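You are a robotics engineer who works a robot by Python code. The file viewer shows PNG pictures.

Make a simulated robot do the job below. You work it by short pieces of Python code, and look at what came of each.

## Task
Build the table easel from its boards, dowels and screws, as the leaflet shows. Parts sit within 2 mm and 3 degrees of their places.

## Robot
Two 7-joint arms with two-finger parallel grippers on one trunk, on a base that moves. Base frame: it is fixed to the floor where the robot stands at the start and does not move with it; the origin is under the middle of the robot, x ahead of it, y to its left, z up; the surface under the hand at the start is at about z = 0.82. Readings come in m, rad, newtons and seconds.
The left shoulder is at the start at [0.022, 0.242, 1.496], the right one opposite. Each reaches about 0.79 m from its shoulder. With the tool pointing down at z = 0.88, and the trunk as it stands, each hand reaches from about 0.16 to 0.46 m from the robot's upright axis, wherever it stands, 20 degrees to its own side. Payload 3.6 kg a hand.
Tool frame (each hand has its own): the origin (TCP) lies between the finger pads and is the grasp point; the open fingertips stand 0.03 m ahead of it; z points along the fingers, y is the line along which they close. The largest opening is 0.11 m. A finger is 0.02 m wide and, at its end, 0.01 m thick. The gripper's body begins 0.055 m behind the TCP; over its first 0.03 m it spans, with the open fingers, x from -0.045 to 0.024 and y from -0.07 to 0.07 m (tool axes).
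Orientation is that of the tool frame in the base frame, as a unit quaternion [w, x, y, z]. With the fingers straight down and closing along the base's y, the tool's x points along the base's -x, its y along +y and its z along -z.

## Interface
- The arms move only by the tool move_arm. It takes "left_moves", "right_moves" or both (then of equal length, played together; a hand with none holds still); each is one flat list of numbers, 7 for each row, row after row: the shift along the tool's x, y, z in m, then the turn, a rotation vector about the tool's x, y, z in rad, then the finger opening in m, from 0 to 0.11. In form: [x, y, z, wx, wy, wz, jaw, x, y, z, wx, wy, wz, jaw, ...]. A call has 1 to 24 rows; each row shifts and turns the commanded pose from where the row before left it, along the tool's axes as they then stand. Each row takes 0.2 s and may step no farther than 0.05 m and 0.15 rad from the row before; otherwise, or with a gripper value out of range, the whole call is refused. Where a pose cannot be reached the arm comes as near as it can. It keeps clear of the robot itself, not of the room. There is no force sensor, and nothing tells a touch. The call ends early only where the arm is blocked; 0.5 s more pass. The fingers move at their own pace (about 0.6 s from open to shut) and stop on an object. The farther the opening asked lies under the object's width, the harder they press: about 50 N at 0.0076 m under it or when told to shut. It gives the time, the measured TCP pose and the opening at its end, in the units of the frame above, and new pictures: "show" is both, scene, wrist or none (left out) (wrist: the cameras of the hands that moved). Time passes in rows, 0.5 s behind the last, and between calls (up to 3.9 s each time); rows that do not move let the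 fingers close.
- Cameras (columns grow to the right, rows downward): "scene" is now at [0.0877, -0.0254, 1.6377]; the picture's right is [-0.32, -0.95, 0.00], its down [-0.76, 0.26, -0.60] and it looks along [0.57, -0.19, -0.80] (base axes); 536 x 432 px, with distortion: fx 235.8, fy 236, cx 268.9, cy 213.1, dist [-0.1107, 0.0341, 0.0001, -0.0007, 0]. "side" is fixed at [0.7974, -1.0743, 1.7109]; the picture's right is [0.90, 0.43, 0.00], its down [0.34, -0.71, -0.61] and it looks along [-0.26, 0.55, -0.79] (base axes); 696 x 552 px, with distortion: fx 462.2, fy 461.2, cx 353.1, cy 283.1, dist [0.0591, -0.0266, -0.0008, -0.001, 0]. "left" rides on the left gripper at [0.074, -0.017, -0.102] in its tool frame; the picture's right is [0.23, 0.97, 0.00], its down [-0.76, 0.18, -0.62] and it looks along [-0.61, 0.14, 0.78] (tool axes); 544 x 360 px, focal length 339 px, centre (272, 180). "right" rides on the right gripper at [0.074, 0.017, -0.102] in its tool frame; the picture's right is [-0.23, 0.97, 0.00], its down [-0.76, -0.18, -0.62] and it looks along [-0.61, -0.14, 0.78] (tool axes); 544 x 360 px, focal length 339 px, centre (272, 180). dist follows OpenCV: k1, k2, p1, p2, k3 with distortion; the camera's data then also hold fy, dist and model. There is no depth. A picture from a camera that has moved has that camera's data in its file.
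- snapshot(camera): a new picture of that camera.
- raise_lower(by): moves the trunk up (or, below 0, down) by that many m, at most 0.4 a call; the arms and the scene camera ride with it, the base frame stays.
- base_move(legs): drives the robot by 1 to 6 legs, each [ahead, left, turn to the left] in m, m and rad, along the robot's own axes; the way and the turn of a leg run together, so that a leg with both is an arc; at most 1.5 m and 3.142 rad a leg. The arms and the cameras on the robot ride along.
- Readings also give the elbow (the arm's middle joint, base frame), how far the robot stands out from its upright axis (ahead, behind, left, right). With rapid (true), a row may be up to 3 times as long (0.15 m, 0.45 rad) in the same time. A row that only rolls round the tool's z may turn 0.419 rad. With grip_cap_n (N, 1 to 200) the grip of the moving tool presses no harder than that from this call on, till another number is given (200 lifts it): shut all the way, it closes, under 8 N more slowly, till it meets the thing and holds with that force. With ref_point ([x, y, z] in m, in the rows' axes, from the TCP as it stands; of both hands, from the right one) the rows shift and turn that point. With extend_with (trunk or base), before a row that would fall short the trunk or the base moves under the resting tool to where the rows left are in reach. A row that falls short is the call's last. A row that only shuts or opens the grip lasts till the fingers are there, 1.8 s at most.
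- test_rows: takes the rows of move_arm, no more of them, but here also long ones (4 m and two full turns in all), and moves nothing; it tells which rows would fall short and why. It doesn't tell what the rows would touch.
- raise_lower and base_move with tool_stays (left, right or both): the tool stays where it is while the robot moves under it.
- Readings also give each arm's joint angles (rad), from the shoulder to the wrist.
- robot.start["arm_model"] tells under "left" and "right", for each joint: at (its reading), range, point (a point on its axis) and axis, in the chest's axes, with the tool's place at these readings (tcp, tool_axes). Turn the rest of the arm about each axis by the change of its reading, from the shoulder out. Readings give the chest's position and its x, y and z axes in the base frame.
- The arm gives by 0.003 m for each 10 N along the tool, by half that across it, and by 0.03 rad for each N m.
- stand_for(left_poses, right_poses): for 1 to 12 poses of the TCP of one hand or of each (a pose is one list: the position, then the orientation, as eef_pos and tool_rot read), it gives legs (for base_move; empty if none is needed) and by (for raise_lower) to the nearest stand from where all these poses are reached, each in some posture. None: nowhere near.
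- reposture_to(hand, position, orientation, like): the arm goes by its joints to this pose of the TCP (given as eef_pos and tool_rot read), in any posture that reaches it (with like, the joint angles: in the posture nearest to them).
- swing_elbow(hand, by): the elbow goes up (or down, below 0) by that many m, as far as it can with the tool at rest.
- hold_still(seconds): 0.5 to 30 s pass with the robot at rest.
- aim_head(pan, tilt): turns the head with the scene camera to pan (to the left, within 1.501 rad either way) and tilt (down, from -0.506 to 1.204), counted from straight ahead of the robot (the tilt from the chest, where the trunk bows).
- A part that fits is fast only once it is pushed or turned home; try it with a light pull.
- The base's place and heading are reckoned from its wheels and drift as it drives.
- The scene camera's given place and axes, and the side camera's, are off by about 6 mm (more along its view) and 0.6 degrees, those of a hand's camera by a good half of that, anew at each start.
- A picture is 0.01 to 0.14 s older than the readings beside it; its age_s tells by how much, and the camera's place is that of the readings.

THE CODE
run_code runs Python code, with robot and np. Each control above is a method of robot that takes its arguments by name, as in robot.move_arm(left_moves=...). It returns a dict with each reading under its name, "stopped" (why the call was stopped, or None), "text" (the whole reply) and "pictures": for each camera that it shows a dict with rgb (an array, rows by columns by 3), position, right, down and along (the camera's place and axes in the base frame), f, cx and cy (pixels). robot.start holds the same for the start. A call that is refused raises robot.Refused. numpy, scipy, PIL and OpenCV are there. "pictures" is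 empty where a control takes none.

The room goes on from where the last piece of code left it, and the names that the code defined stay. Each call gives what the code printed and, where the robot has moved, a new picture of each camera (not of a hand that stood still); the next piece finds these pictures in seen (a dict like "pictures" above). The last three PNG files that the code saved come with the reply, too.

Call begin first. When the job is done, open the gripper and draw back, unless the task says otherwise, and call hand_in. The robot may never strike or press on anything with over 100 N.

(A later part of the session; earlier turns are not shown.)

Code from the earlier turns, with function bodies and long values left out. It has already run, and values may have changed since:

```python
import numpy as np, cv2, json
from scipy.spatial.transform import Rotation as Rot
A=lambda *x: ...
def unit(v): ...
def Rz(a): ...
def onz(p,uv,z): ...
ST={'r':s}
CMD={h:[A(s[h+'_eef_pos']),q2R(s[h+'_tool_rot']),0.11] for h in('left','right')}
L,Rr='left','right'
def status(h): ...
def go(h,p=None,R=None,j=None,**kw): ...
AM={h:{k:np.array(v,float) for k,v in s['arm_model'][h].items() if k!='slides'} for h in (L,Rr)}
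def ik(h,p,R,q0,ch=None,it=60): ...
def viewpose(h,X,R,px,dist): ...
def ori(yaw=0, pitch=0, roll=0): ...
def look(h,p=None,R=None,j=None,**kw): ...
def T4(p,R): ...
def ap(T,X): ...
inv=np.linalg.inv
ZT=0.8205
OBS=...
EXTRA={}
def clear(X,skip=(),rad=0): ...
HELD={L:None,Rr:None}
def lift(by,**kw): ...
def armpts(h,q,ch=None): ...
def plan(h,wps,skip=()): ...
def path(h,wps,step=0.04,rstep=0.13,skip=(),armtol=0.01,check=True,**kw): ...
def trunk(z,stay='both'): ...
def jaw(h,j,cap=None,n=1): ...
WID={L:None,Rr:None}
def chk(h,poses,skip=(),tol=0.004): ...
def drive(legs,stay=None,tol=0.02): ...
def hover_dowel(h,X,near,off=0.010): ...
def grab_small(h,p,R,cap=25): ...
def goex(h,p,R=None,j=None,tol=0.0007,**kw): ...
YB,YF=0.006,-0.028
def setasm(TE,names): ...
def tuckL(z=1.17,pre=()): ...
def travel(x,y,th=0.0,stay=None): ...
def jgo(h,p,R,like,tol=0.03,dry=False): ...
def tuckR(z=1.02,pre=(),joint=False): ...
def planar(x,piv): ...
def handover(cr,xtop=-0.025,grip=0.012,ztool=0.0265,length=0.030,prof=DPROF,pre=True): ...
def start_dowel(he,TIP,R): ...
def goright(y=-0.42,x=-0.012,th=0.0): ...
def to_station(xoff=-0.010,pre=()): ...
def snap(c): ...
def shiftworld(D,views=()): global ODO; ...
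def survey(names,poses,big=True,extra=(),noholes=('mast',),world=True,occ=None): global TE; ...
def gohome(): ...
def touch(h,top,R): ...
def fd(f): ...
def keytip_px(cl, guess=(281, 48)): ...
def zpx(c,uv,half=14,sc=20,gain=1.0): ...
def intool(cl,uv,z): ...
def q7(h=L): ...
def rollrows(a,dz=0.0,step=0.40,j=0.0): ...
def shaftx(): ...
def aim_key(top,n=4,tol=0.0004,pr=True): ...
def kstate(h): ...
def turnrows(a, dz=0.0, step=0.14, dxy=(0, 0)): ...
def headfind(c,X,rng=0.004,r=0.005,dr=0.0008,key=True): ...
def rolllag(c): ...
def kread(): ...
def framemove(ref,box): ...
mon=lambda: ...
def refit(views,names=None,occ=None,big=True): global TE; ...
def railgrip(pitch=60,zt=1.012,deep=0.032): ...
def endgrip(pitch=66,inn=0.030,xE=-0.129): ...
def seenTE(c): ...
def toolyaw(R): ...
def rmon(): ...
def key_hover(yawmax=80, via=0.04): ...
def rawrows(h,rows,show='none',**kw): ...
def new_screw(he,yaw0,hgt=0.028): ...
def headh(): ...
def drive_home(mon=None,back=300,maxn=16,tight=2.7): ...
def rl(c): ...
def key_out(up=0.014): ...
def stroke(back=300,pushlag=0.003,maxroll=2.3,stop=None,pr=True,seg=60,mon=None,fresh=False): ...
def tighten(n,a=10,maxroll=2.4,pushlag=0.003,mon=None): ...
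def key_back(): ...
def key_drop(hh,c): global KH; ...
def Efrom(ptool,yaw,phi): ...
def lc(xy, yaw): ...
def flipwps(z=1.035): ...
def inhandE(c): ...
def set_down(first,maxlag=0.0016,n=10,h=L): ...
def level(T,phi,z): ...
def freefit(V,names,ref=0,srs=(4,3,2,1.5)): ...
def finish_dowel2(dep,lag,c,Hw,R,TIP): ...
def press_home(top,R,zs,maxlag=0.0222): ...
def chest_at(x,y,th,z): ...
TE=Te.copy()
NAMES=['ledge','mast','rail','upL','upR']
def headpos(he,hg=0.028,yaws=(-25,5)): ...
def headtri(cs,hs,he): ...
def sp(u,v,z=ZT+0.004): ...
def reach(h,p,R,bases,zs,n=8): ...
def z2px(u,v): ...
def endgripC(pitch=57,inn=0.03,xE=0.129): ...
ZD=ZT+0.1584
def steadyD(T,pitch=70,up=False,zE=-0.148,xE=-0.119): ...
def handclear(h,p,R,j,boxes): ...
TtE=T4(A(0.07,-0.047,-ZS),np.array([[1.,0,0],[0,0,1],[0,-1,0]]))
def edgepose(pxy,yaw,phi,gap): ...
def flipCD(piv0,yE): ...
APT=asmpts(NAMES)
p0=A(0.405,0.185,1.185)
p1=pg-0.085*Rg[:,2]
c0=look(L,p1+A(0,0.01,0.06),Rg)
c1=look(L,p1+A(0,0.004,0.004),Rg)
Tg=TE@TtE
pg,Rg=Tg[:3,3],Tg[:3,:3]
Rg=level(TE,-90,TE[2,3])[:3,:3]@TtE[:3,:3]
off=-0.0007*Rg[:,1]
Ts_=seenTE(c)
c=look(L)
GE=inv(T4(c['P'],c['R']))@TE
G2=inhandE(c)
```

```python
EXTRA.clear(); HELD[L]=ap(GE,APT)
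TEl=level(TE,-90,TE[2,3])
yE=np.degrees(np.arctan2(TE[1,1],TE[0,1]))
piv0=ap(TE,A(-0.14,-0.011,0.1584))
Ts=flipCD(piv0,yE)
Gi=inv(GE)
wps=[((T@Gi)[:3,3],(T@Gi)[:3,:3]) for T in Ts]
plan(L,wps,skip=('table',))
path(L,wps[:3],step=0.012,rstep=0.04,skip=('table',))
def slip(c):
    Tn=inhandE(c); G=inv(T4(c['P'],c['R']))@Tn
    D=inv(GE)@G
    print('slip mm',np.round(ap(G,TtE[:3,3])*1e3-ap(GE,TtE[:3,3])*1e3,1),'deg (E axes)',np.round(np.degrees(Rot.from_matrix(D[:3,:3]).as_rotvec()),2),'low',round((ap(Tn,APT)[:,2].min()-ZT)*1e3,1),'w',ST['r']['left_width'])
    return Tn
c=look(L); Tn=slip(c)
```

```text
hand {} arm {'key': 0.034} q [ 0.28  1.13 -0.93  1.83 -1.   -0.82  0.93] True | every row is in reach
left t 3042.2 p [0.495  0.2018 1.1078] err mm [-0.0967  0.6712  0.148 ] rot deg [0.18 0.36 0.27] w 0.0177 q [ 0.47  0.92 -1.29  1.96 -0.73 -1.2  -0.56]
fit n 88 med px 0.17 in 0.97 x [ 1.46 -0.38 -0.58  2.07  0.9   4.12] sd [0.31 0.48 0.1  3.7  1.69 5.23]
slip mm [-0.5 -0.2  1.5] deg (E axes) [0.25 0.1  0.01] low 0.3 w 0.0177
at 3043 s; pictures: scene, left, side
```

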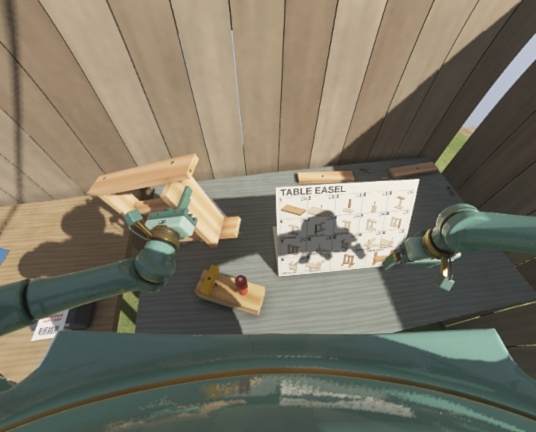

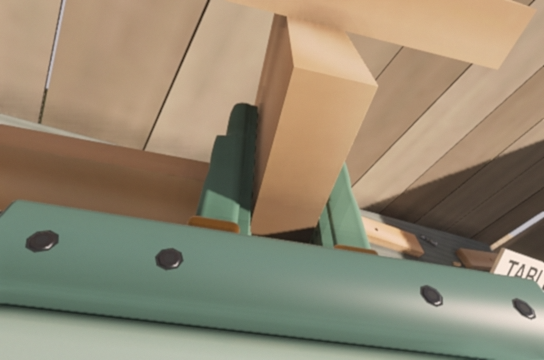

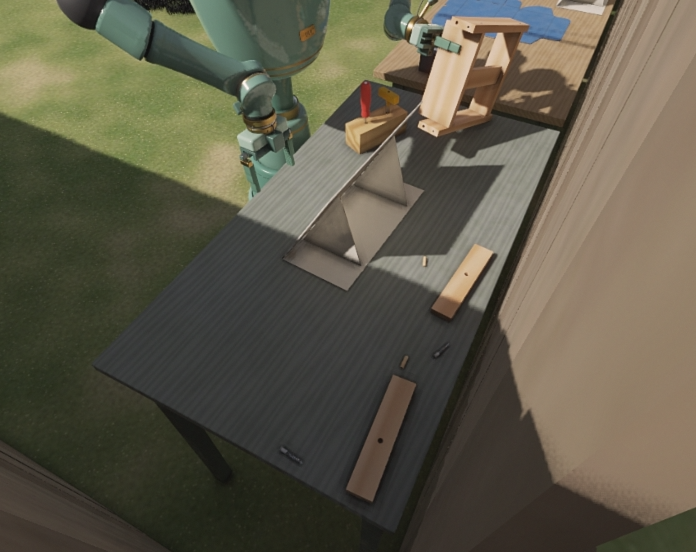

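```python
path(L,wps[3:5],step=0.015,rstep=0.05,skip=('table',))
c=look(L); Tn=slip(c)
path(L,wps[5:7],step=0.015,rstep=0.05,skip=('table',))
c=look(L); Tn=slip(c)
if (ap(Tn,APT)[:,2].min()-ZT)>0.01:
    path(L,wps[7:],step=0.015,rstep=0.05,skip=('table',))
    c=look(L); Tn=slip(c)
    print(Tn)
```

```text
left t 3044.9 p [0.5125 0.2465 1.1709] err mm [ 0.2487 -0.3441 -0.2242] rot deg [ 0.02 -0.08 -0.13] w 0.0177 q [ 0.5   1.12 -1.18  2.12 -0.63 -1.09 -0.31]
fit n 85 med px 0.15 in 0.95 x [ 1.48 -0.62 -0.57 -2.72  5.12  1.21] sd [0.28 0.46 0.12 3.65 1.58 4.78]
slip mm [-0.6 -0.2  1.6] deg (E axes) [ 0.19 -0.23  0.15] low 16.6 w 0.0177
left t 3048.7 p [0.5289 0.2766 1.1909] err mm [ 1.3775 -0.1597 -1.2788] rot deg [-0.23 -0.24 -0.2 ] w 0.0177 q [ 0.46  1.2  -1.06  2.12 -0.63 -0.98  0.06]
fit n 86 med px 0.17 in 0.81 x [ 1.14 -0.42 -0.72  1.17  5.23  2.71] sd [0.29 0.37 0.2  3.64 2.05 3.29]
slip mm [-0.5 -0.6  1.2] deg (E axes) [ 0.34 -0.02  0.04] low 20.5 w 0.0177
left t 3052.7 p [0.5487 0.3238 1.1252] err mm [-0.4575 -1.2178  0.4321] rot deg [ 0.93 -0.12  0.14] w 0.0177 q [ 0.31  1.14 -0.97  1.84 -0.98 -0.84  0.91]
fit n 98 med px 0.14 in 0.74 x [ 1.07 -0.82 -0.53  6.27  0.96 -2.16] sd [0.34 0.25 0.32 3.6  3.29 2.05]
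slip mm [-0.5 -0.5  1.3] deg (E axes) [0.15 0.33 0.12] low 20.3 w 0.0177
[[ 0.2753  0.9614 -0.0026  0.5757]
 [ 0.9612 -0.2752  0.0158  0.2459]
 [ 0.0145 -0.0069 -0.9999  1.0013]
 [ 0.      0.      0.      1.    ]]
at 3053 s; pictures: scene, left, side
```

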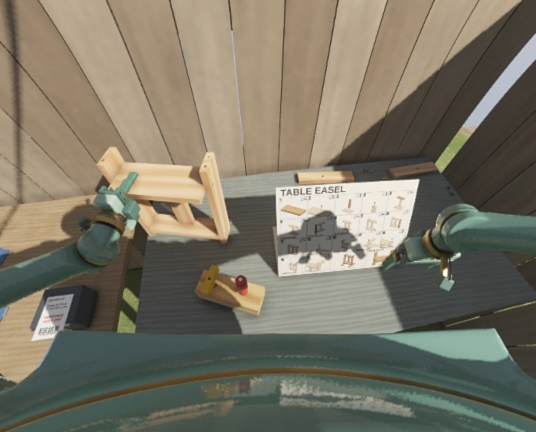

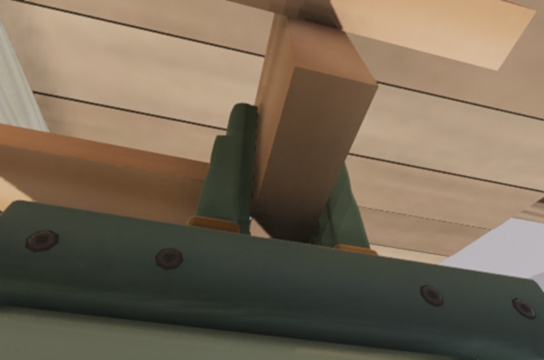

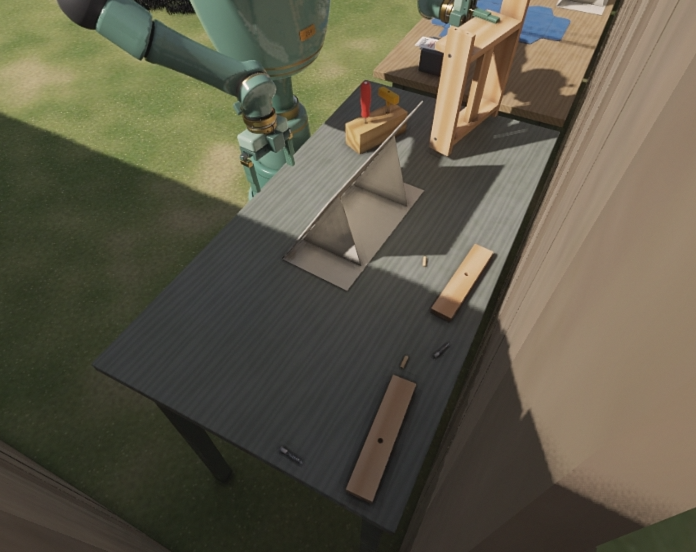

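```python
r=set_down(0.016,maxlag=0.002)
c=look(L); status(L); Tn=slip(c); print(Tn)
```

```text
(sunk, lag) [(15.6, 0.4), (16.9, 0.6), (20.2, -1.2), (19.5, 1.0), (21.2, 0.8), (23.4, 0.1), (23.6, 1.4), (23.6, 2.9)]
left t 3058.8 p [0.5494 0.3247 1.1017] err mm [ 0.2464 -0.2881  3.4321] rot deg [-0.35 -0.1   0.02] w 0.0177 q [ 0.29  1.09 -0.98  1.75 -1.08 -0.84  1.01]
fit n 99 med px 0.12 in 0.74 x [ 1.03 -0.79 -0.58  7.14  1.39 -1.93] sd [0.34 0.25 0.32 3.6  3.27 2.02]
slip mm [-0.5 -0.6  1.2] deg (E axes) [0.19 0.37 0.11] low -0.0 w 0.0177
[[ 0.2765  0.961  -0.0004  0.5758]
 [ 0.961  -0.2765  0.001   0.2441]
 [ 0.0008 -0.0007 -1.      0.979 ]
 [ 0.      0.      0.      1.    ]]
at 3059 s; pictures: scene, left, side
```

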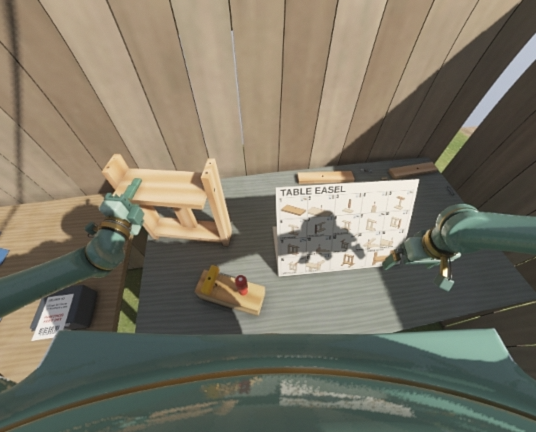

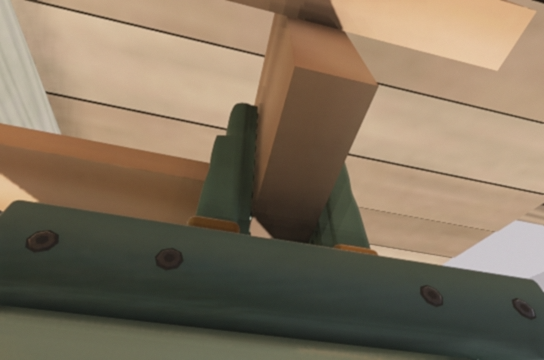

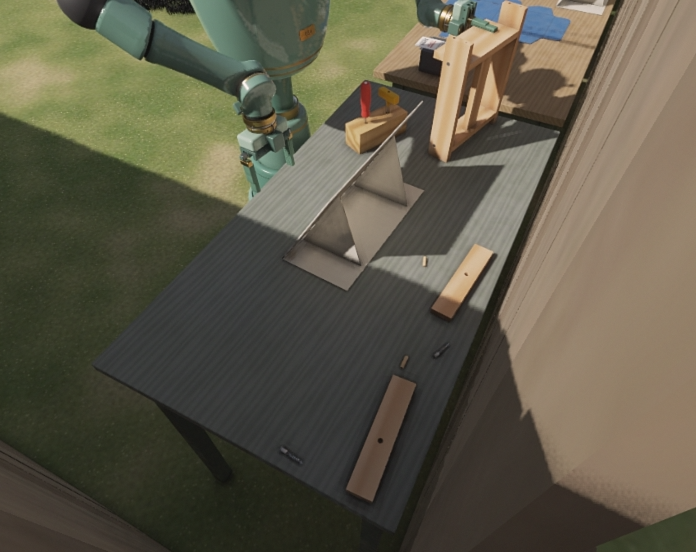

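```python
go(L,CMD[L][0]+A(0,0,0.003),check=False,quiet=True)
jaw(L,0.03); jaw(L,0.05); WID[L]=0; HELD[L]=None
TE=level(Tn,-180,ZD); setasm(TE,NAMES); print(list(EXTRA))
Rg=CMD[L][1].copy()
go(L,CMD[L][0]-0.09*Rg[:,2],step=0.02,check=False,quiet=True)
c1=look(L)
go(L,CMD[L][0]-0.03*Rg[:,2]+A(0,0,0.09),quiet=True)
c2=look(L)
refit([c1,c2],NAMES); print(TE)
status(L)
jgo(L,A(0.36,0.33,1.25),ori(-10,0),[1.9,0.9,-1.8,2.0,2.2,-1.6,1.7],dry=True)
jgo(L,A(0.36,0.36,1.25),ori(-90,0),[1.9,0.9,-1.8,2.0,2.2,-1.6,0.5],dry=True)
```

```text
['ledge', 'mast', 'rail', 'upL', 'upR']
frame moved [1.9 0.7 0.3]
fit n 306 med px 0.17 in 0.84 x [ 0.13 -0.5   0.09  0.53  0.3   3.06] sd [0.6  0.57 0.28 1.34 1.33 2.81]
[[ 0.2733  0.9619 -0.0003  0.5778]
 [ 0.9619 -0.2733  0.0005  0.2443]
 [ 0.0004 -0.0004 -1.      0.979 ]
 [ 0.      0.      0.      1.    ]]
left t 3065.8 p [0.433  0.3578 1.1914] err mm [-0.8192 -0.2622 -0.0887] rot deg [-0.2   0.1   0.14] w 0.0499 q [-0.04  1.58 -0.89  2.3  -0.86 -1.24  1.14]
True [ 2.02  1.39 -1.9   2.34  2.31 -1.93  1.57] {'ledge': 0.047, 'mast': 0.148, 'upR': 0.063} [0.36   0.33   1.1798] [0.4859 0.4296 1.25  ] gap 0.5768665915053369
True [ 2.    1.49 -1.86  2.32  2.33 -1.99  0.1 ] {'ledge': 0.062, 'mast': 0.149, 'upR': 0.071} [0.36   0.3574 1.189 ] [0.4857 0.4555 1.25  ] gap 0.6133178142207418
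at 3066 s; pictures: scene, left, side, s.png
```

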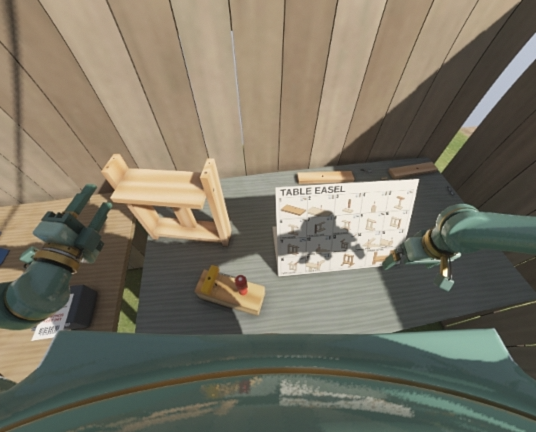

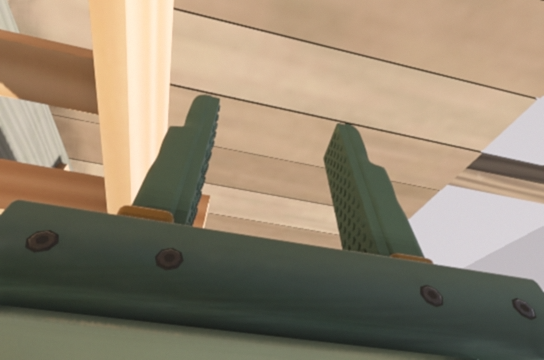

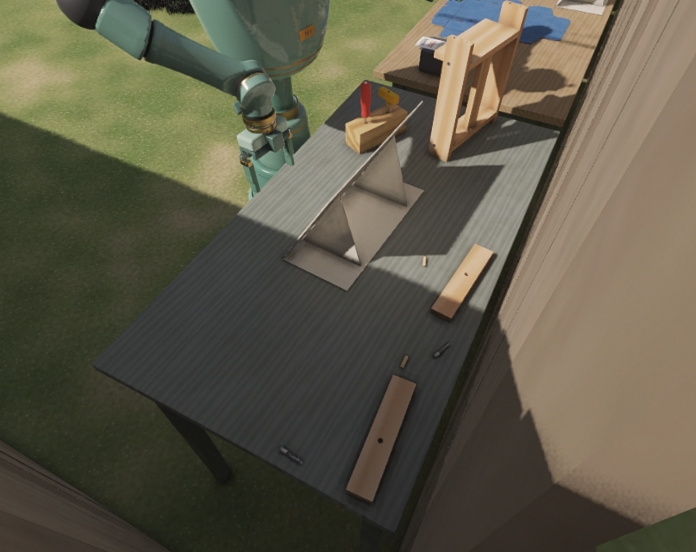

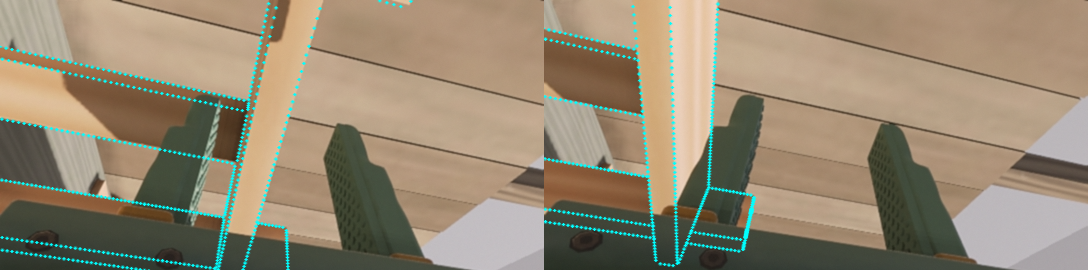

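```python
jgo(L,A(0.36,0.36,1.25),ori(-90,0),[2.0,1.4,-1.85,2.3,2.3,-2.0,0.1])
tuckL(z=1.22,pre=[(A(0.36,0.30,1.25),ori(-40,0))])
def best(h,p,R,bases,zs,seeds):
    lo,hi=AM[h]['range'].T
    for (x,y,th) in bases:
        out=[]
        for z in zs:
            ch=chest_at(x,y,th,z); bq=None
            for q0 in seeds:
                q,ok=ik(h,A(*p),R,A(*q0),ch=ch,it=80)[:2]
                if ok:
                    cl_=min(v for k,v in clear(armpts(h,q,ch),rad=0.05).items())
                    m=np.minimum(q-lo,hi-q).min()
                    if bq is None or m>bq[0]: bq=(round(m,2),round(cl_,3),np.round(q,1).tolist())
            out.append((z,bq))
        print((x,y,th),out)
SR=[[1.4,0.7,-2.0,1.1,2.0,-1.1,1.0],[1.0,0.9,-1.3,0.9,1.6,-1.5,0.0]]
print('d7'); best(Rr,(0.70,-0.585,0.8513),ori(96,0),[(-0.015,-0.45,0.6),(-0.015,-0.45,0.8),(-0.015,-0.45,1.0)],[1.28,1.24],SR)
print('s5'); best(Rr,(0.76,-0.53,0.8513),ori(248,0),[(-0.015,-0.45,1.0),(-0.015,-0.45,1.2)],[1.26,1.22],[[1.0,1.2,-1.3,0.8,1.8,-1.3,-2.0],[1.0,1.2,-1.3,0.8,1.8,-1.3,2.8]])
print('foot2'); best(Rr,(0.72,-0.775,0.8515),ori(90,0),[(-0.015,-0.45,0.6),(-0.015,-0.45,0.8),(-0.015,-0.45,1.0),(-0.015,-0.55,0.8)],[1.26,1.22],SR)
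print('d8'); best(Rr,(0.642,-0.305,0.8513),ori(110,0),[(-0.015,-0.25,0.7),(-0.015,-0.3,0.9)],[1.32,1.28],SR)
print('foot1'); best(Rr,(0.73,-0.29,0.8515),ori(90,0),[(-0.015,-0.25,0.9),(-0.015,-0.25,1.1)],[1.28,1.24],SR)
SLL=[[1.4,0.7,-2.0,1.1,2.0,-1.1,1.0],[1.0,0.9,-1.3,0.9,1.6,-1.5,0.0]]
print('foot1 L'); best(L,(0.73,-0.29,0.8515),ori(-90,0),[(-0.015,-0.35,-0.9),(-0.015,-0.35,-1.1)],[1.28,1.24],SLL)
print('d8 L'); best(L,(0.642,-0.305,0.8513),ori(-70,0),[(-0.015,-0.35,-0.7),(-0.015,-0.35,-0.9)],[1.32,1.28],SLL)
```

```text
left t 3070.0 p [0.3608 0.36   1.253 ] err mm [0.8032 0.0122 3.    ] rot deg [-0.18 -0.31  0.32] w 0.0499 q [ 1.54  1.49 -1.42  2.33  2.3  -2.01  0.12]
d7
(-0.015, -0.45, 0.6) [(1.28, None), (1.24, (np.float64(0.49), 0.1, [1.1, 0.7, -1.2, 0.5, 1.8, -1.5, -0.9]))]
(-0.015, -0.45, 0.8) [(1.28, (np.float64(0.75), 0.1, [0.8, 1.0, -1.2, 0.8, 1.9, -1.3, -0.8])), (1.24, (np.float64(0.91), 0.1, [0.9, 1.1, -1.2, 0.9, 1.9, -1.4, -0.7]))]
(-0.015, -0.45, 1.0) [(1.28, (np.float64(0.76), 0.1, [0.6, 1.4, -1.2, 1.0, 2.1, -1.1, -0.9])), (1.24, (np.float64(0.76), 0.1, [0.6, 1.5, -1.3, 1.1, 2.1, -1.1, -0.8]))]
s5
(-0.015, -0.45, 1.0) [(1.26, (np.float64(0.34), 0.04, [0.9, 1.0, -1.2, 0.4, 2.1, -1.4, 2.6])), (1.22, (np.float64(0.23), 0.04, [0.9, 1.2, -1.3, 0.7, 2.1, -1.4, 2.8]))]
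(-0.015, -0.45, 1.2) [(1.26, (np.float64(0.41), 0.04, [0.6, 1.4, -1.4, 0.7, 2.5, -1.1, 2.6])), (1.22, (np.float64(0.35), 0.04, [0.7, 1.5, -1.4, 0.9, 2.4, -1.2, 2.6]))]
foot2
(-0.015, -0.45, 0.6) [(1.26, None), (1.22, None)]
(-0.015, -0.45, 0.8) [(1.26, None), (1.22, (np.float64(0.38), 0.08, [0.8, 1.2, -1.1, 0.4, 2.2, -1.4, -1.2]))]
(-0.015, -0.45, 1.0) [(1.26, (np.float64(0.11), 0.08, [0.3, 1.3, -1.2, 0.2, 2.8, -1.3, -1.5])), (1.22, (np.float64(0.02), 0.08, [0.5, 1.5, -1.6, 0.6, 2.8, -1.2, -1.5]))]
(-0.015, -0.55, 0.8) [(1.26, (np.float64(0.55), 0.08, [0.8, 1.1, -1.1, 0.6, 2.0, -1.4, -1.0])), (1.22, (np.float64(0.74), 0.08, [0.9, 1.2, -1.2, 0.8, 2.0, -1.4, -0.9]))]
d8
(-0.015, -0.25, 0.7) [(1.32, (np.float64(0.84), -0.005, [0.9, 0.8, -1.2, 0.9, 1.7, -1.3, -0.8])), (1.28, (np.float64(1.0), -0.012, [0.9, 0.9, -1.2, 1.0, 1.7, -1.4, -0.7]))]
(-0.015, -0.3, 0.9) [(1.32, (np.float64(1.04), 0.02, [0.8, 1.0, -1.2, 1.1, 1.7, -1.2, -0.7])), (1.28, (np.float64(1.11), 0.015, [0.8, 1.1, -1.2, 1.2, 1.8, -1.3, -0.6]))]
foot1
(-0.015, -0.25, 0.9) [(1.28, (np.float64(0.42), 0.007, [0.9, 0.9, -1.1, 0.5, 1.9, -1.4, -0.8])), (1.24, (np.float64(0.68), -0.006, [1.0, 1.0, -1.2, 0.7, 1.9, -1.5, -0.6]))]
(-0.015, -0.25, 1.1) [(1.28, (np.float64(0.78), 0.045, [0.7, 1.3, -1.2, 0.8, 2.1, -1.2, -0.7])), (1.24, (np.float64(0.78), 0.04, [0.7, 1.4, -1.2, 1.0, 2.1, -1.3, -0.6]))]
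foot1 L
(-0.015, -0.35, -0.9) [(1.28, (np.float64(0.51), 0.021, [1.1, 1.0, -1.7, 0.5, 2.3, -1.2, -0.8])), (1.24, (np.float64(0.73), -0.008, [0.9, 1.1, -1.2, 0.8, 1.9, -1.5, -0.6]))]
(-0.015, -0.35, -1.1) [(1.28, (np.float64(0.74), 0.041, [0.6, 1.3, -1.2, 0.9, 2.1, -1.1, -0.7])), (1.24, (np.float64(0.74), 0.034, [0.7, 1.4, -1.2, 1.0, 2.1, -1.2, -0.6]))]
d8 L
(-0.015, -0.35, -0.7) [(1.32, (np.float64(0.83), -0.014, [0.9, 0.8, -1.2, 0.9, 1.7, -1.3, -0.1])), (1.28, (np.float64(0.99), -0.024, [0.9, 0.9, -1.2, 1.0, 1.7, -1.4, 0.0]))]
(-0.015, -0.35, -0.9) [(1.32, (np.float64(1.1), 0.013, [0.7, 1.1, -1.2, 1.1, 1.7, -1.2, -0.0])), (1.28, (np.float64(1.08), 0.005, [0.8, 1.2, -1.2, 1.3, 1.8, -1.2, 0.1]))]
at 3073 s; pictures: scene, left, side
```

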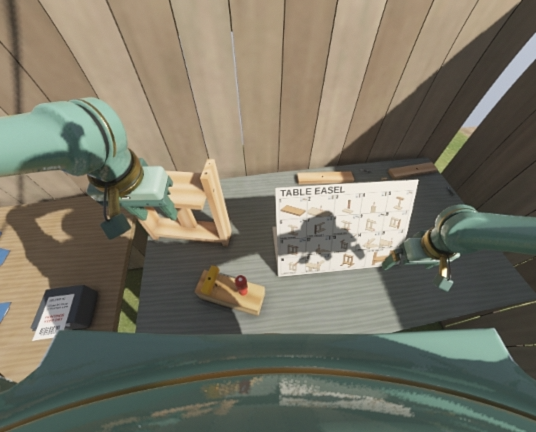

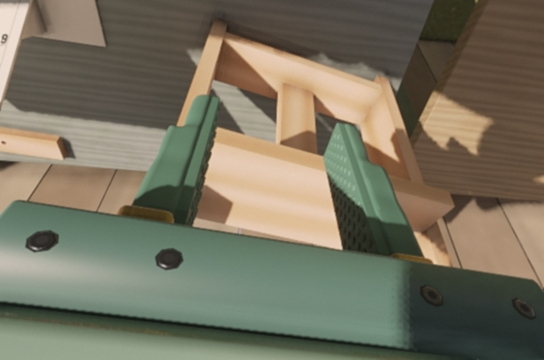

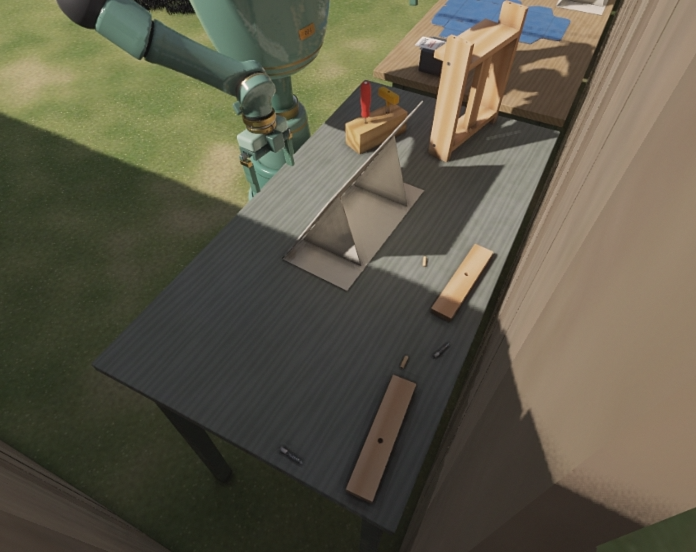

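```python
PARK=(A(0.47,-0.68,1.03),ori(45,0))
def farstand(th,zc,y=-0.44):
    goright(y=y)
    path(Rr,[PARK],quiet=True)
    b=ST['r']['robot x, y, heading']
    travel(b[0],b[1],th,stay='right')
    trunk(zc,stay='right')
    status(Rr); status(L)
def farback(pre=()):
    path(Rr,list(pre)+[PARK],quiet=True)
    trunk(1.41,stay='right')
    b=ST['r']['robot x, y, heading']
    travel(b[0],b[1],0.0,stay='right')
    tuckR()
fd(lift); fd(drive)
farstand(0.8,1.27)
```

```text
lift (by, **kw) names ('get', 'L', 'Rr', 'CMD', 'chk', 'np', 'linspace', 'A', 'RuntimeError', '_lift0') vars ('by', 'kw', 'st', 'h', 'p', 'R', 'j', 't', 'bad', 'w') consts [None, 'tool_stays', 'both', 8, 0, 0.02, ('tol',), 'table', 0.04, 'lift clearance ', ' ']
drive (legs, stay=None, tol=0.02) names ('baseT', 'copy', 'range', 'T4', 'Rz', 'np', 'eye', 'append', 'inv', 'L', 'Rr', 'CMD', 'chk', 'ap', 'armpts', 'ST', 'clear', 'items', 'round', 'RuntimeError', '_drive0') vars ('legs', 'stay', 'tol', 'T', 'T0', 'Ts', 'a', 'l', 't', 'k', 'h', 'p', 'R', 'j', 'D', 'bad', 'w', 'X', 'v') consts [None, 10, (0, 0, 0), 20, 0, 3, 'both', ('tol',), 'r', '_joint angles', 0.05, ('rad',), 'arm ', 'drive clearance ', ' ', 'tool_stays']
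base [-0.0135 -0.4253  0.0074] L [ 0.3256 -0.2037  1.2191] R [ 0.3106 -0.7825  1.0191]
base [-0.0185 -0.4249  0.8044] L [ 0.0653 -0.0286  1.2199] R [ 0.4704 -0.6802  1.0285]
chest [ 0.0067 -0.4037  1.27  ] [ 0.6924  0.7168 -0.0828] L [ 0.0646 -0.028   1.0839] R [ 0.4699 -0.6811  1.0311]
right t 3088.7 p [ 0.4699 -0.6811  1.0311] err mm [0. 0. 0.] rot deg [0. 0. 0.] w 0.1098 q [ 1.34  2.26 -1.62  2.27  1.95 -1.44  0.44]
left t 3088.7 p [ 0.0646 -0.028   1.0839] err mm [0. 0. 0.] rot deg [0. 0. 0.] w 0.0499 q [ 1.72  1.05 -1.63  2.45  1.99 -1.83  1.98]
at 3089 s; pictures: scene, right, left, side
```

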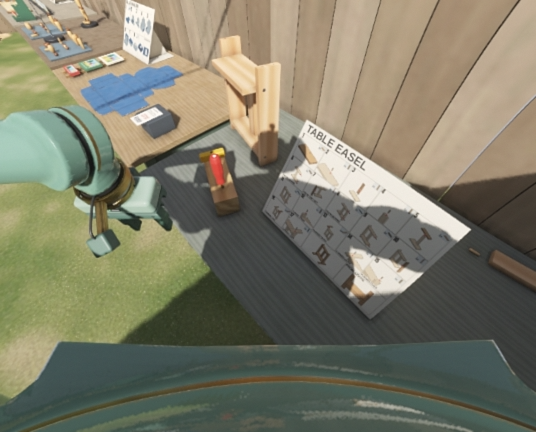

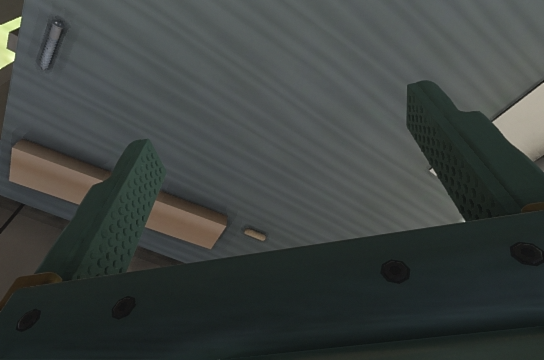

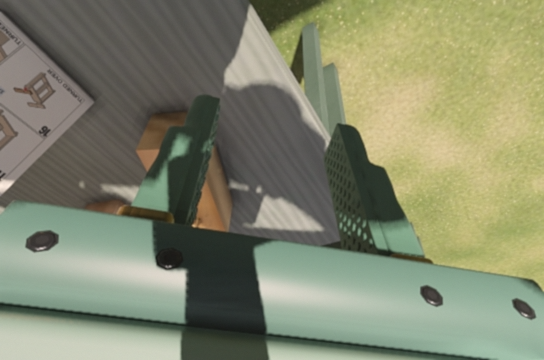

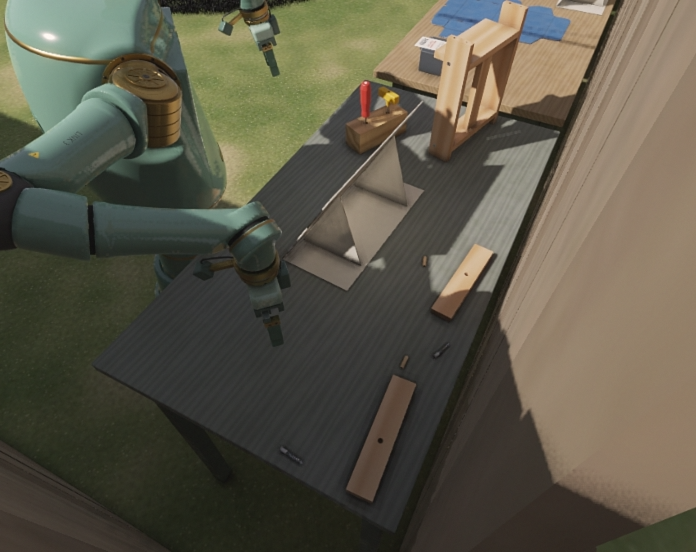

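```python
c=look(Rr)
X=onz(c,(255.5,234),ZT+0.004); print(X)
f=[onz(c,uv,ZT+0.018) for uv in ((226,225),(211,248),(14,148),(9,180))]; print(np.round(f,3))
fc=np.mean(f,0); fd_=unit((f[0]+f[1])-(f[2]+f[3])); fy=np.arctan2(fd_[1],fd_[0])
OBS['foot2']=(T4(A(fc[0],fc[1],ZT+0.009),Rz(fy)),A(0.236,0.049,0.018))
path(Rr,[(A(0.60,-0.63,0.98),ori(80,0))],quiet=True)
p,R=hover_dowel(Rr,X,96)
print(p,toolyaw(R), chk(Rr,[(p,R,0.028)],skip=('table',),tol=0.05))
```

```text
[ 0.7026 -0.5622  0.8245]
[[ 0.694 -0.609  0.838]
 [ 0.744 -0.605  0.838]
 [ 0.709 -0.845  0.838]
 [ 0.759 -0.844  0.838]]
dowel [ 0.7038 -0.5625  0.8245] dir deg 91.2 len,wid mm [30.8  8.9]
dowel [ 0.7034 -0.5636  0.8245] dir deg 91.1 len,wid mm [30.9  8.5]
[ 0.7032 -0.5733  0.8515] 91.08714954868891 ({'foot2': 0.0248}, {'leaflet': 0.20609789271165566, 'stand': 0.17777797794226555, 'fence': 0.07635178087685254, 'fenceR': 0.5721758180333716, 'holder': 0.6336641633080814, 'red': 0.6686206908689674, 'box': 1.0827120711054916, 'key': 0.7124430695187001, 'foot2': 0.02475279214127435, 'ledge': 0.6630133433118326, 'mast': 0.7493437567671853, 'rail': 0.6549845446825011, 'upL': 0.6369757668519526, 'upR': 0.8850532961808413})
at 3094 s; pictures: scene, right, side, a.png
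```

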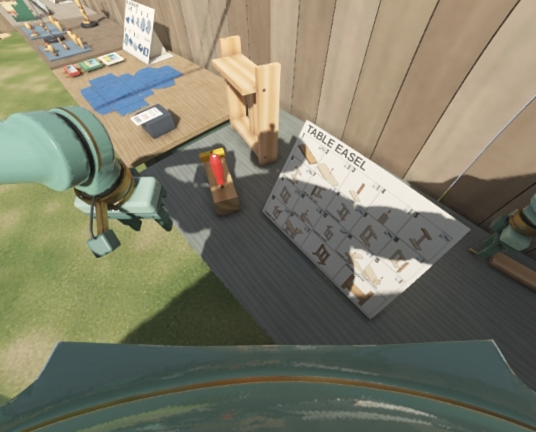

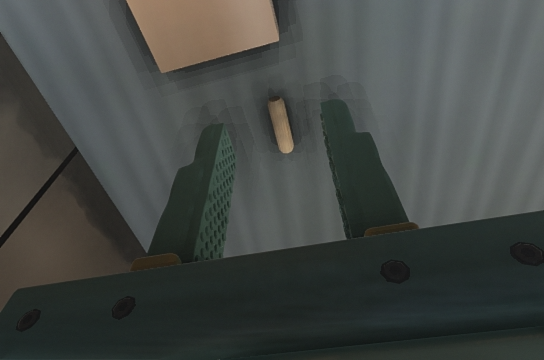

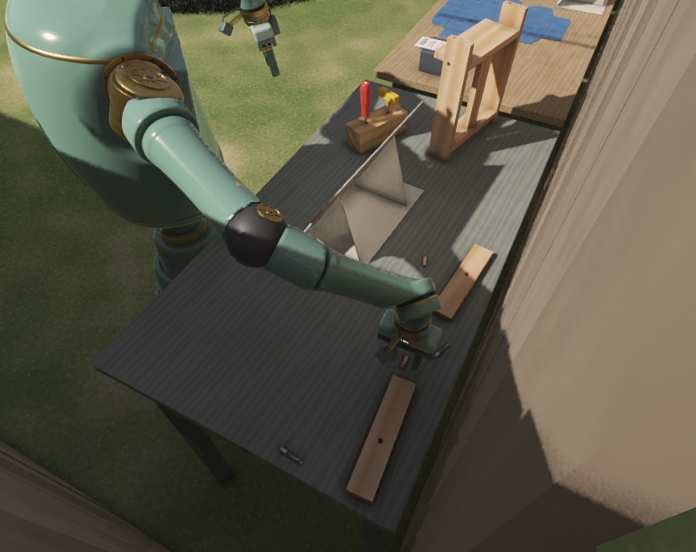

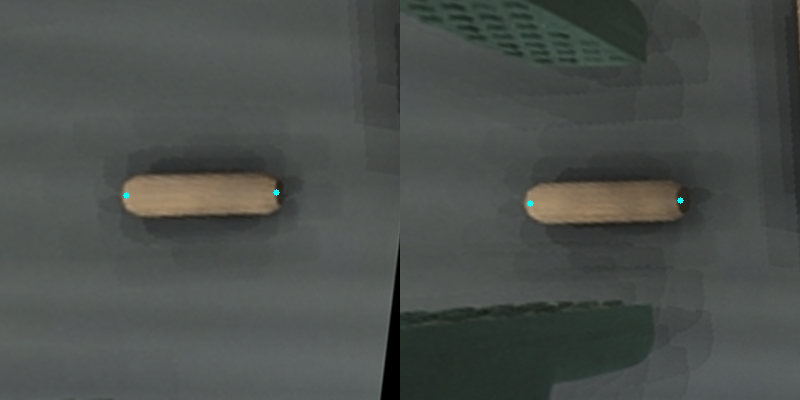

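```python
grab_small(Rr,p,R)
assert ST['r']['right_width']>0.005
farback(pre=[(p+A(-0.02,0,0.07),R),(A(0.60,-0.63,0.98),ori(80,0))])
gohome()
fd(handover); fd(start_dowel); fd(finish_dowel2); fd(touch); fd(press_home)
cr=to_station()
status(L)
```

```text
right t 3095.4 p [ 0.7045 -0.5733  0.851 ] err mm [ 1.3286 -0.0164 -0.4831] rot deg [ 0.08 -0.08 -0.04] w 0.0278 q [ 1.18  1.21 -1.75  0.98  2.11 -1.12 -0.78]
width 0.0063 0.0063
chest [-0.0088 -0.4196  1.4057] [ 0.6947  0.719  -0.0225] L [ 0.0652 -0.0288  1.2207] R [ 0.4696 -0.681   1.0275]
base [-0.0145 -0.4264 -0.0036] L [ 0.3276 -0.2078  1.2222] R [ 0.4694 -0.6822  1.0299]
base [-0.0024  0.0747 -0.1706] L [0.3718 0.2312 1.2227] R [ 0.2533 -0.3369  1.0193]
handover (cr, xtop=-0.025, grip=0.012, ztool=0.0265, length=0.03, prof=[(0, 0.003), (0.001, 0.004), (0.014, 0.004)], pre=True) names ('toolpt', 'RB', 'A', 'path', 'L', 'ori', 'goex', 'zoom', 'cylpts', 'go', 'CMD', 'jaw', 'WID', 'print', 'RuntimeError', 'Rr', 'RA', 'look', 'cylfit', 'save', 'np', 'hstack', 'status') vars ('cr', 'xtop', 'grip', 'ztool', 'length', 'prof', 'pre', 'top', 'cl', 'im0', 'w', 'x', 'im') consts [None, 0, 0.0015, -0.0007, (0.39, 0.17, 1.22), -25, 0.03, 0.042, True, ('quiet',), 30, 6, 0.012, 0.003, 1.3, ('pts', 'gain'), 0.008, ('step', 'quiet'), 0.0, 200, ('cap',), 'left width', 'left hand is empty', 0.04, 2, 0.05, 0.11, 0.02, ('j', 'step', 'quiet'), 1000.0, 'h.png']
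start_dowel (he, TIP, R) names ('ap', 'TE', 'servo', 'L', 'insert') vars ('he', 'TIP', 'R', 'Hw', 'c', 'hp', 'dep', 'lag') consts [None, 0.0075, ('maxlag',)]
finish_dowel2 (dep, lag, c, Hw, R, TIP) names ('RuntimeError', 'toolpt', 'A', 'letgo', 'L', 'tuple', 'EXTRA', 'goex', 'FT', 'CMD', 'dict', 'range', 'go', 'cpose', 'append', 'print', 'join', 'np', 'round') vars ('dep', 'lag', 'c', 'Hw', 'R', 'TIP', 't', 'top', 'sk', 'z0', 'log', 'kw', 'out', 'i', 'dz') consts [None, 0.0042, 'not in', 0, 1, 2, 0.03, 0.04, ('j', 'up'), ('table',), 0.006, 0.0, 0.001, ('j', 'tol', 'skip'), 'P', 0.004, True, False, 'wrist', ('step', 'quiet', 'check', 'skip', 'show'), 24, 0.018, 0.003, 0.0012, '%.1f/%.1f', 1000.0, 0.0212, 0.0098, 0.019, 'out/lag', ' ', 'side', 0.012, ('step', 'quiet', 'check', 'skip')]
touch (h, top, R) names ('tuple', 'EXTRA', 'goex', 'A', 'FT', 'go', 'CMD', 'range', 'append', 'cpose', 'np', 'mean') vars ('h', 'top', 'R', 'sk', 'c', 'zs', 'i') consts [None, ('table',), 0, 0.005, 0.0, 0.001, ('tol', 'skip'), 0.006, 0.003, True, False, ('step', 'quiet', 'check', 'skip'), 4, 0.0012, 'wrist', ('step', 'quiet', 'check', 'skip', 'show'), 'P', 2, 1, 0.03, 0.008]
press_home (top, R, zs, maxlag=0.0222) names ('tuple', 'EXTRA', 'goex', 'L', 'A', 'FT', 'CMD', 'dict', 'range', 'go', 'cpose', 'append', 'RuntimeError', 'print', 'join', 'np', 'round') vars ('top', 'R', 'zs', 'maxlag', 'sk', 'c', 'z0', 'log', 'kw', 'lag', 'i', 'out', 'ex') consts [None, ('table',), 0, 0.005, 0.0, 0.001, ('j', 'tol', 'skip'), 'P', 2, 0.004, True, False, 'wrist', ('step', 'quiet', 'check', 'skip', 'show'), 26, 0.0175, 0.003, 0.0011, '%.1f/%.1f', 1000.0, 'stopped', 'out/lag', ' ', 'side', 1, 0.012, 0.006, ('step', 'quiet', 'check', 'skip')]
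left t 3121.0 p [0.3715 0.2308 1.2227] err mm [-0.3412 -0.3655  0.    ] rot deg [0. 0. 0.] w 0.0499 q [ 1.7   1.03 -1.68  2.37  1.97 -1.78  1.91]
at 3121 s; pictures: scene, right, left, side
```

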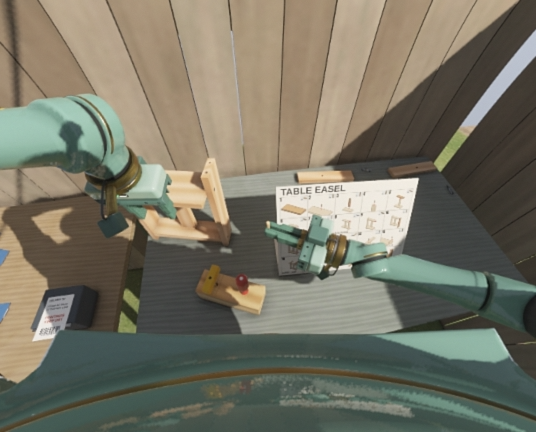

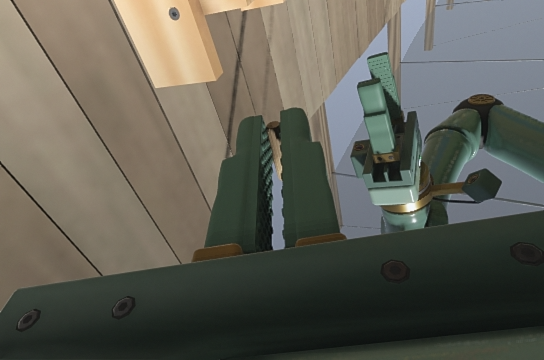

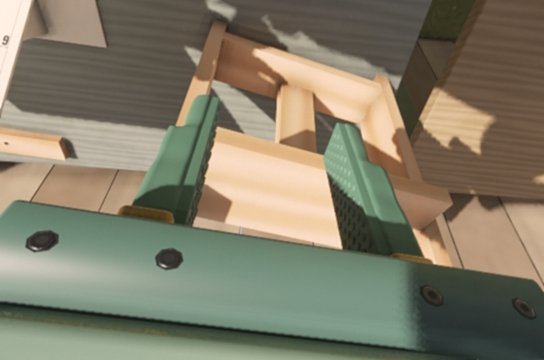

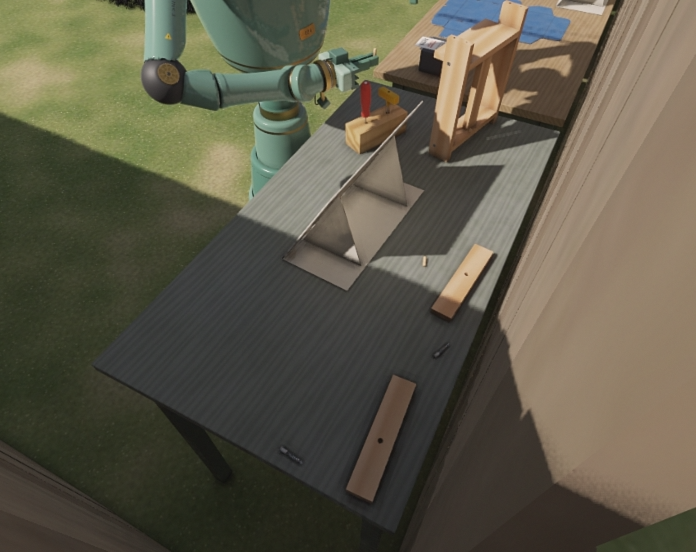

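```python
xt=handover(cr); print(xt)
TIP=A(*xt[:3])*1e-3
```

```text
left width 0.0058
tip [-1.01  0.13 47.84 -1.3 ] view shift [-0.1  0.2 -0.2]
right t 3128.7 p [ 0.3115 -0.0468  1.1293] err mm [-0.237  -0.5962 -0.7   ] rot deg [-0.04  0.07  0.22] w 0.11 q [ 0.47  0.95 -1.26  2.05  0.24  0.32  0.31]
[-1.011   0.1276 47.8394 -1.3048]
at 3129 s; pictures: scene, right, left, side, h.png
```

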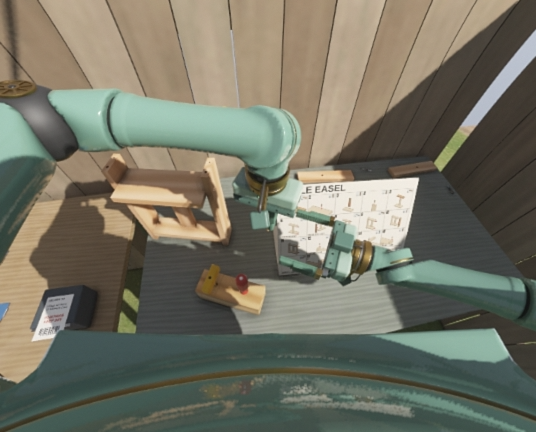

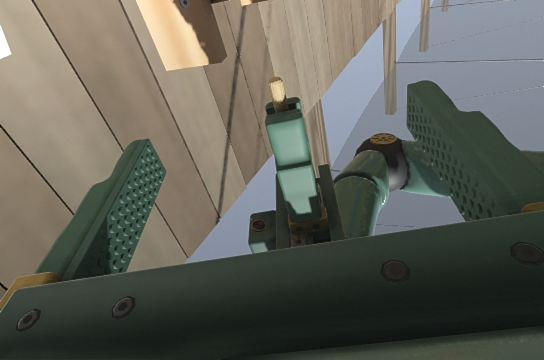

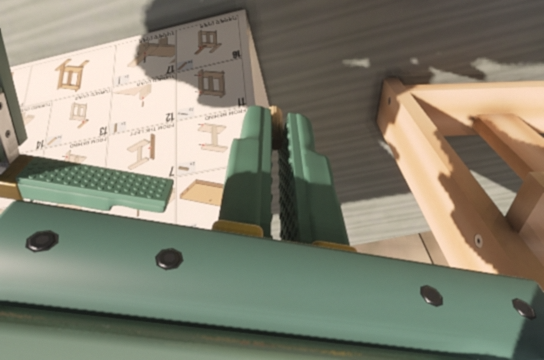

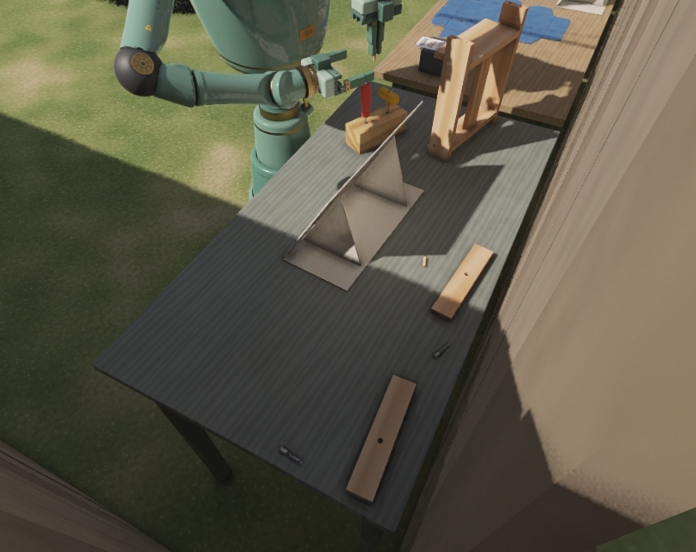

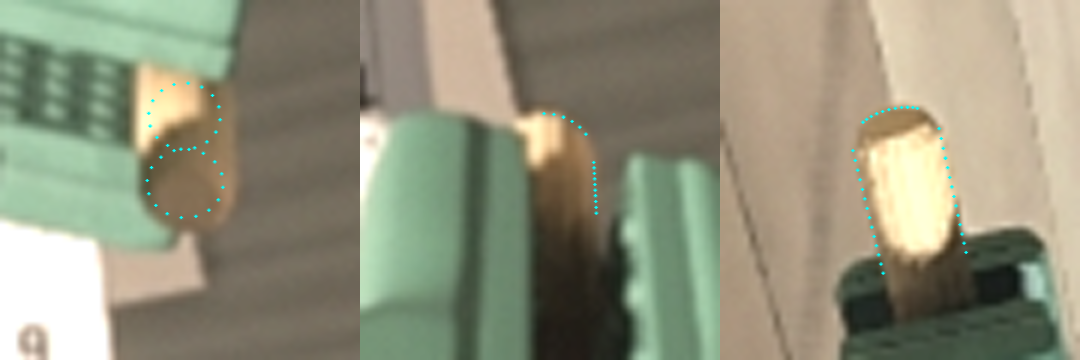

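```python
heD1=A(-0.131,YF,-0.1832); heD2=A(0.131,YF,-0.1832)
go(L,CMD[L][0]+A(0,0,0.06),quiet=True)
go(L,A(0.42,0.12,1.27),ori(-25,0),quiet=True)
poses=[(viewpose(L,ap(TE,A(0.0,-0.03,-0.15)),ori(-16,0),(272,70),0.28),ori(-16,0)),
       (viewpose(L,ap(TE,heD1),ori(0,0),(170,70),0.23),ori(0,0)),
       (viewpose(L,ap(TE,heD1),ori(-45,0),(360,70),0.22),ori(-45,0))]
print([np.round(p,3) for p,_ in poses]); plan(L,poses)
V=survey(NAMES,poses); print(TE)
```

```text
[array([0.528, 0.254, 1.288]), array([0.5  , 0.188, 1.266]), array([0.489, 0.081, 1.259])]
hand {} arm {} q [ 1.66  0.39 -1.53  1.5   2.29 -2.01  1.16] True | every row is in reach
moved [-11.8  -0.4  14.2]
fit n 249 med px 0.23 in 0.8 x [ 0.21  0.02  0.31  0.21 -0.35 -0.29] sd [0.43 0.43 0.32 1.81 1.91 1.73]
[[ 0.2736  0.9618  0.      0.578 ]
 [ 0.9618 -0.2736  0.0007  0.2444]
 [ 0.0007 -0.0002 -1.      0.9793]
 [ 0.      0.      0.      1.    ]]
at 3137 s; pictures: scene, left, side, s.png
```

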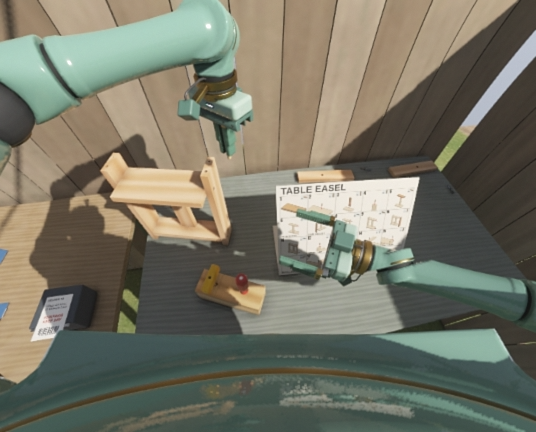

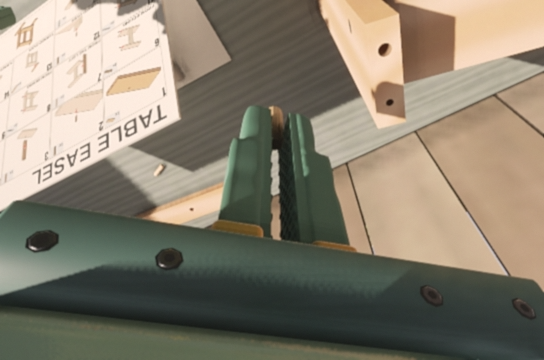

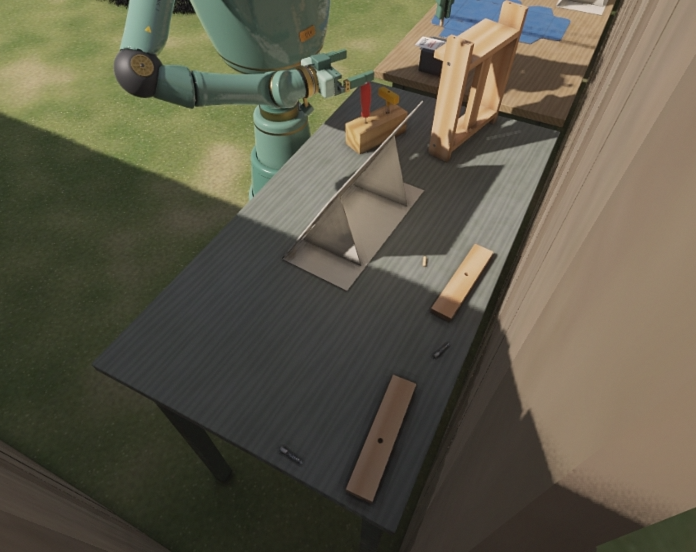

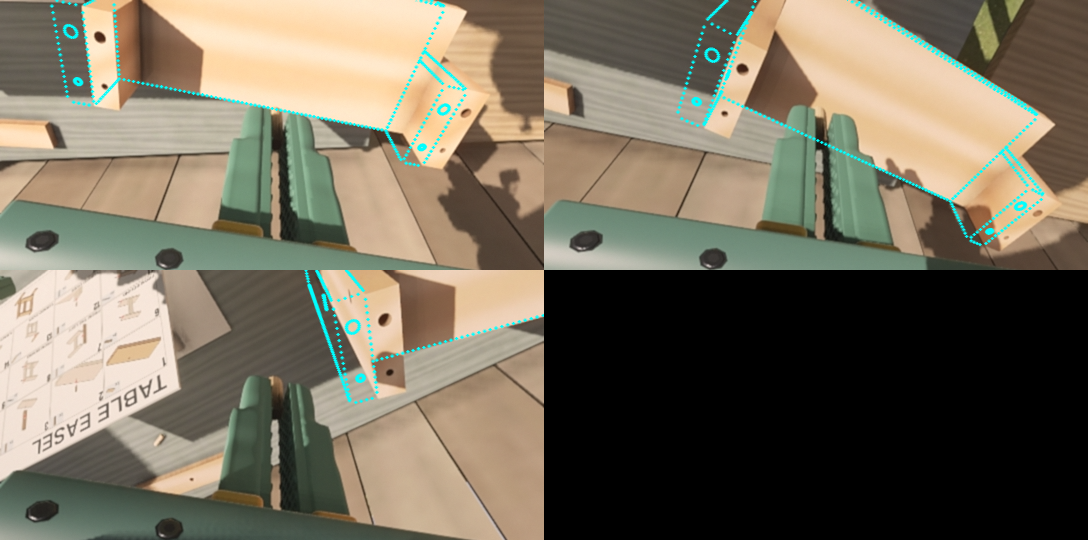

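```python
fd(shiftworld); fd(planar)
zt=ap(TE,heD1)[2]
obs=[(V[0],(100,37),heD1),(V[0],(104,86),A(-0.131,YB,-0.1832)),(V[0],(465,113),heD2),(V[0],(442,151),A(0.131,YB,-0.1832)),(V[2],(384,49),heD1),(V[2],(390,102),A(-0.131,YB,-0.1832))]
Pm=np.array([ap(TE,h) for _,_,h in obs]); Po=np.array([onz(c,uv,zt) for c,uv,_ in obs])
print(np.round((Po-Pm)*1e3,1))
c=look(L); print('now', (onz(c,(384,49),zt)-ap(TE,heD1))*1e3)
```

```text
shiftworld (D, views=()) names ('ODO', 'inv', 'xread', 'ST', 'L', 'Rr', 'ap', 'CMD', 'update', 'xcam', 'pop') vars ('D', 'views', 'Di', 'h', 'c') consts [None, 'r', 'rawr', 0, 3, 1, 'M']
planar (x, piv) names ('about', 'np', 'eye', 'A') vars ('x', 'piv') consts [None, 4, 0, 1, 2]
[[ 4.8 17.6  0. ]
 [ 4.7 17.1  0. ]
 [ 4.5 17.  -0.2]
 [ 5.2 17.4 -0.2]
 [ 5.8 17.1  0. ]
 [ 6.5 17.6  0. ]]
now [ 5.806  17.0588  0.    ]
at 3137 s; pictures: scene, side
```

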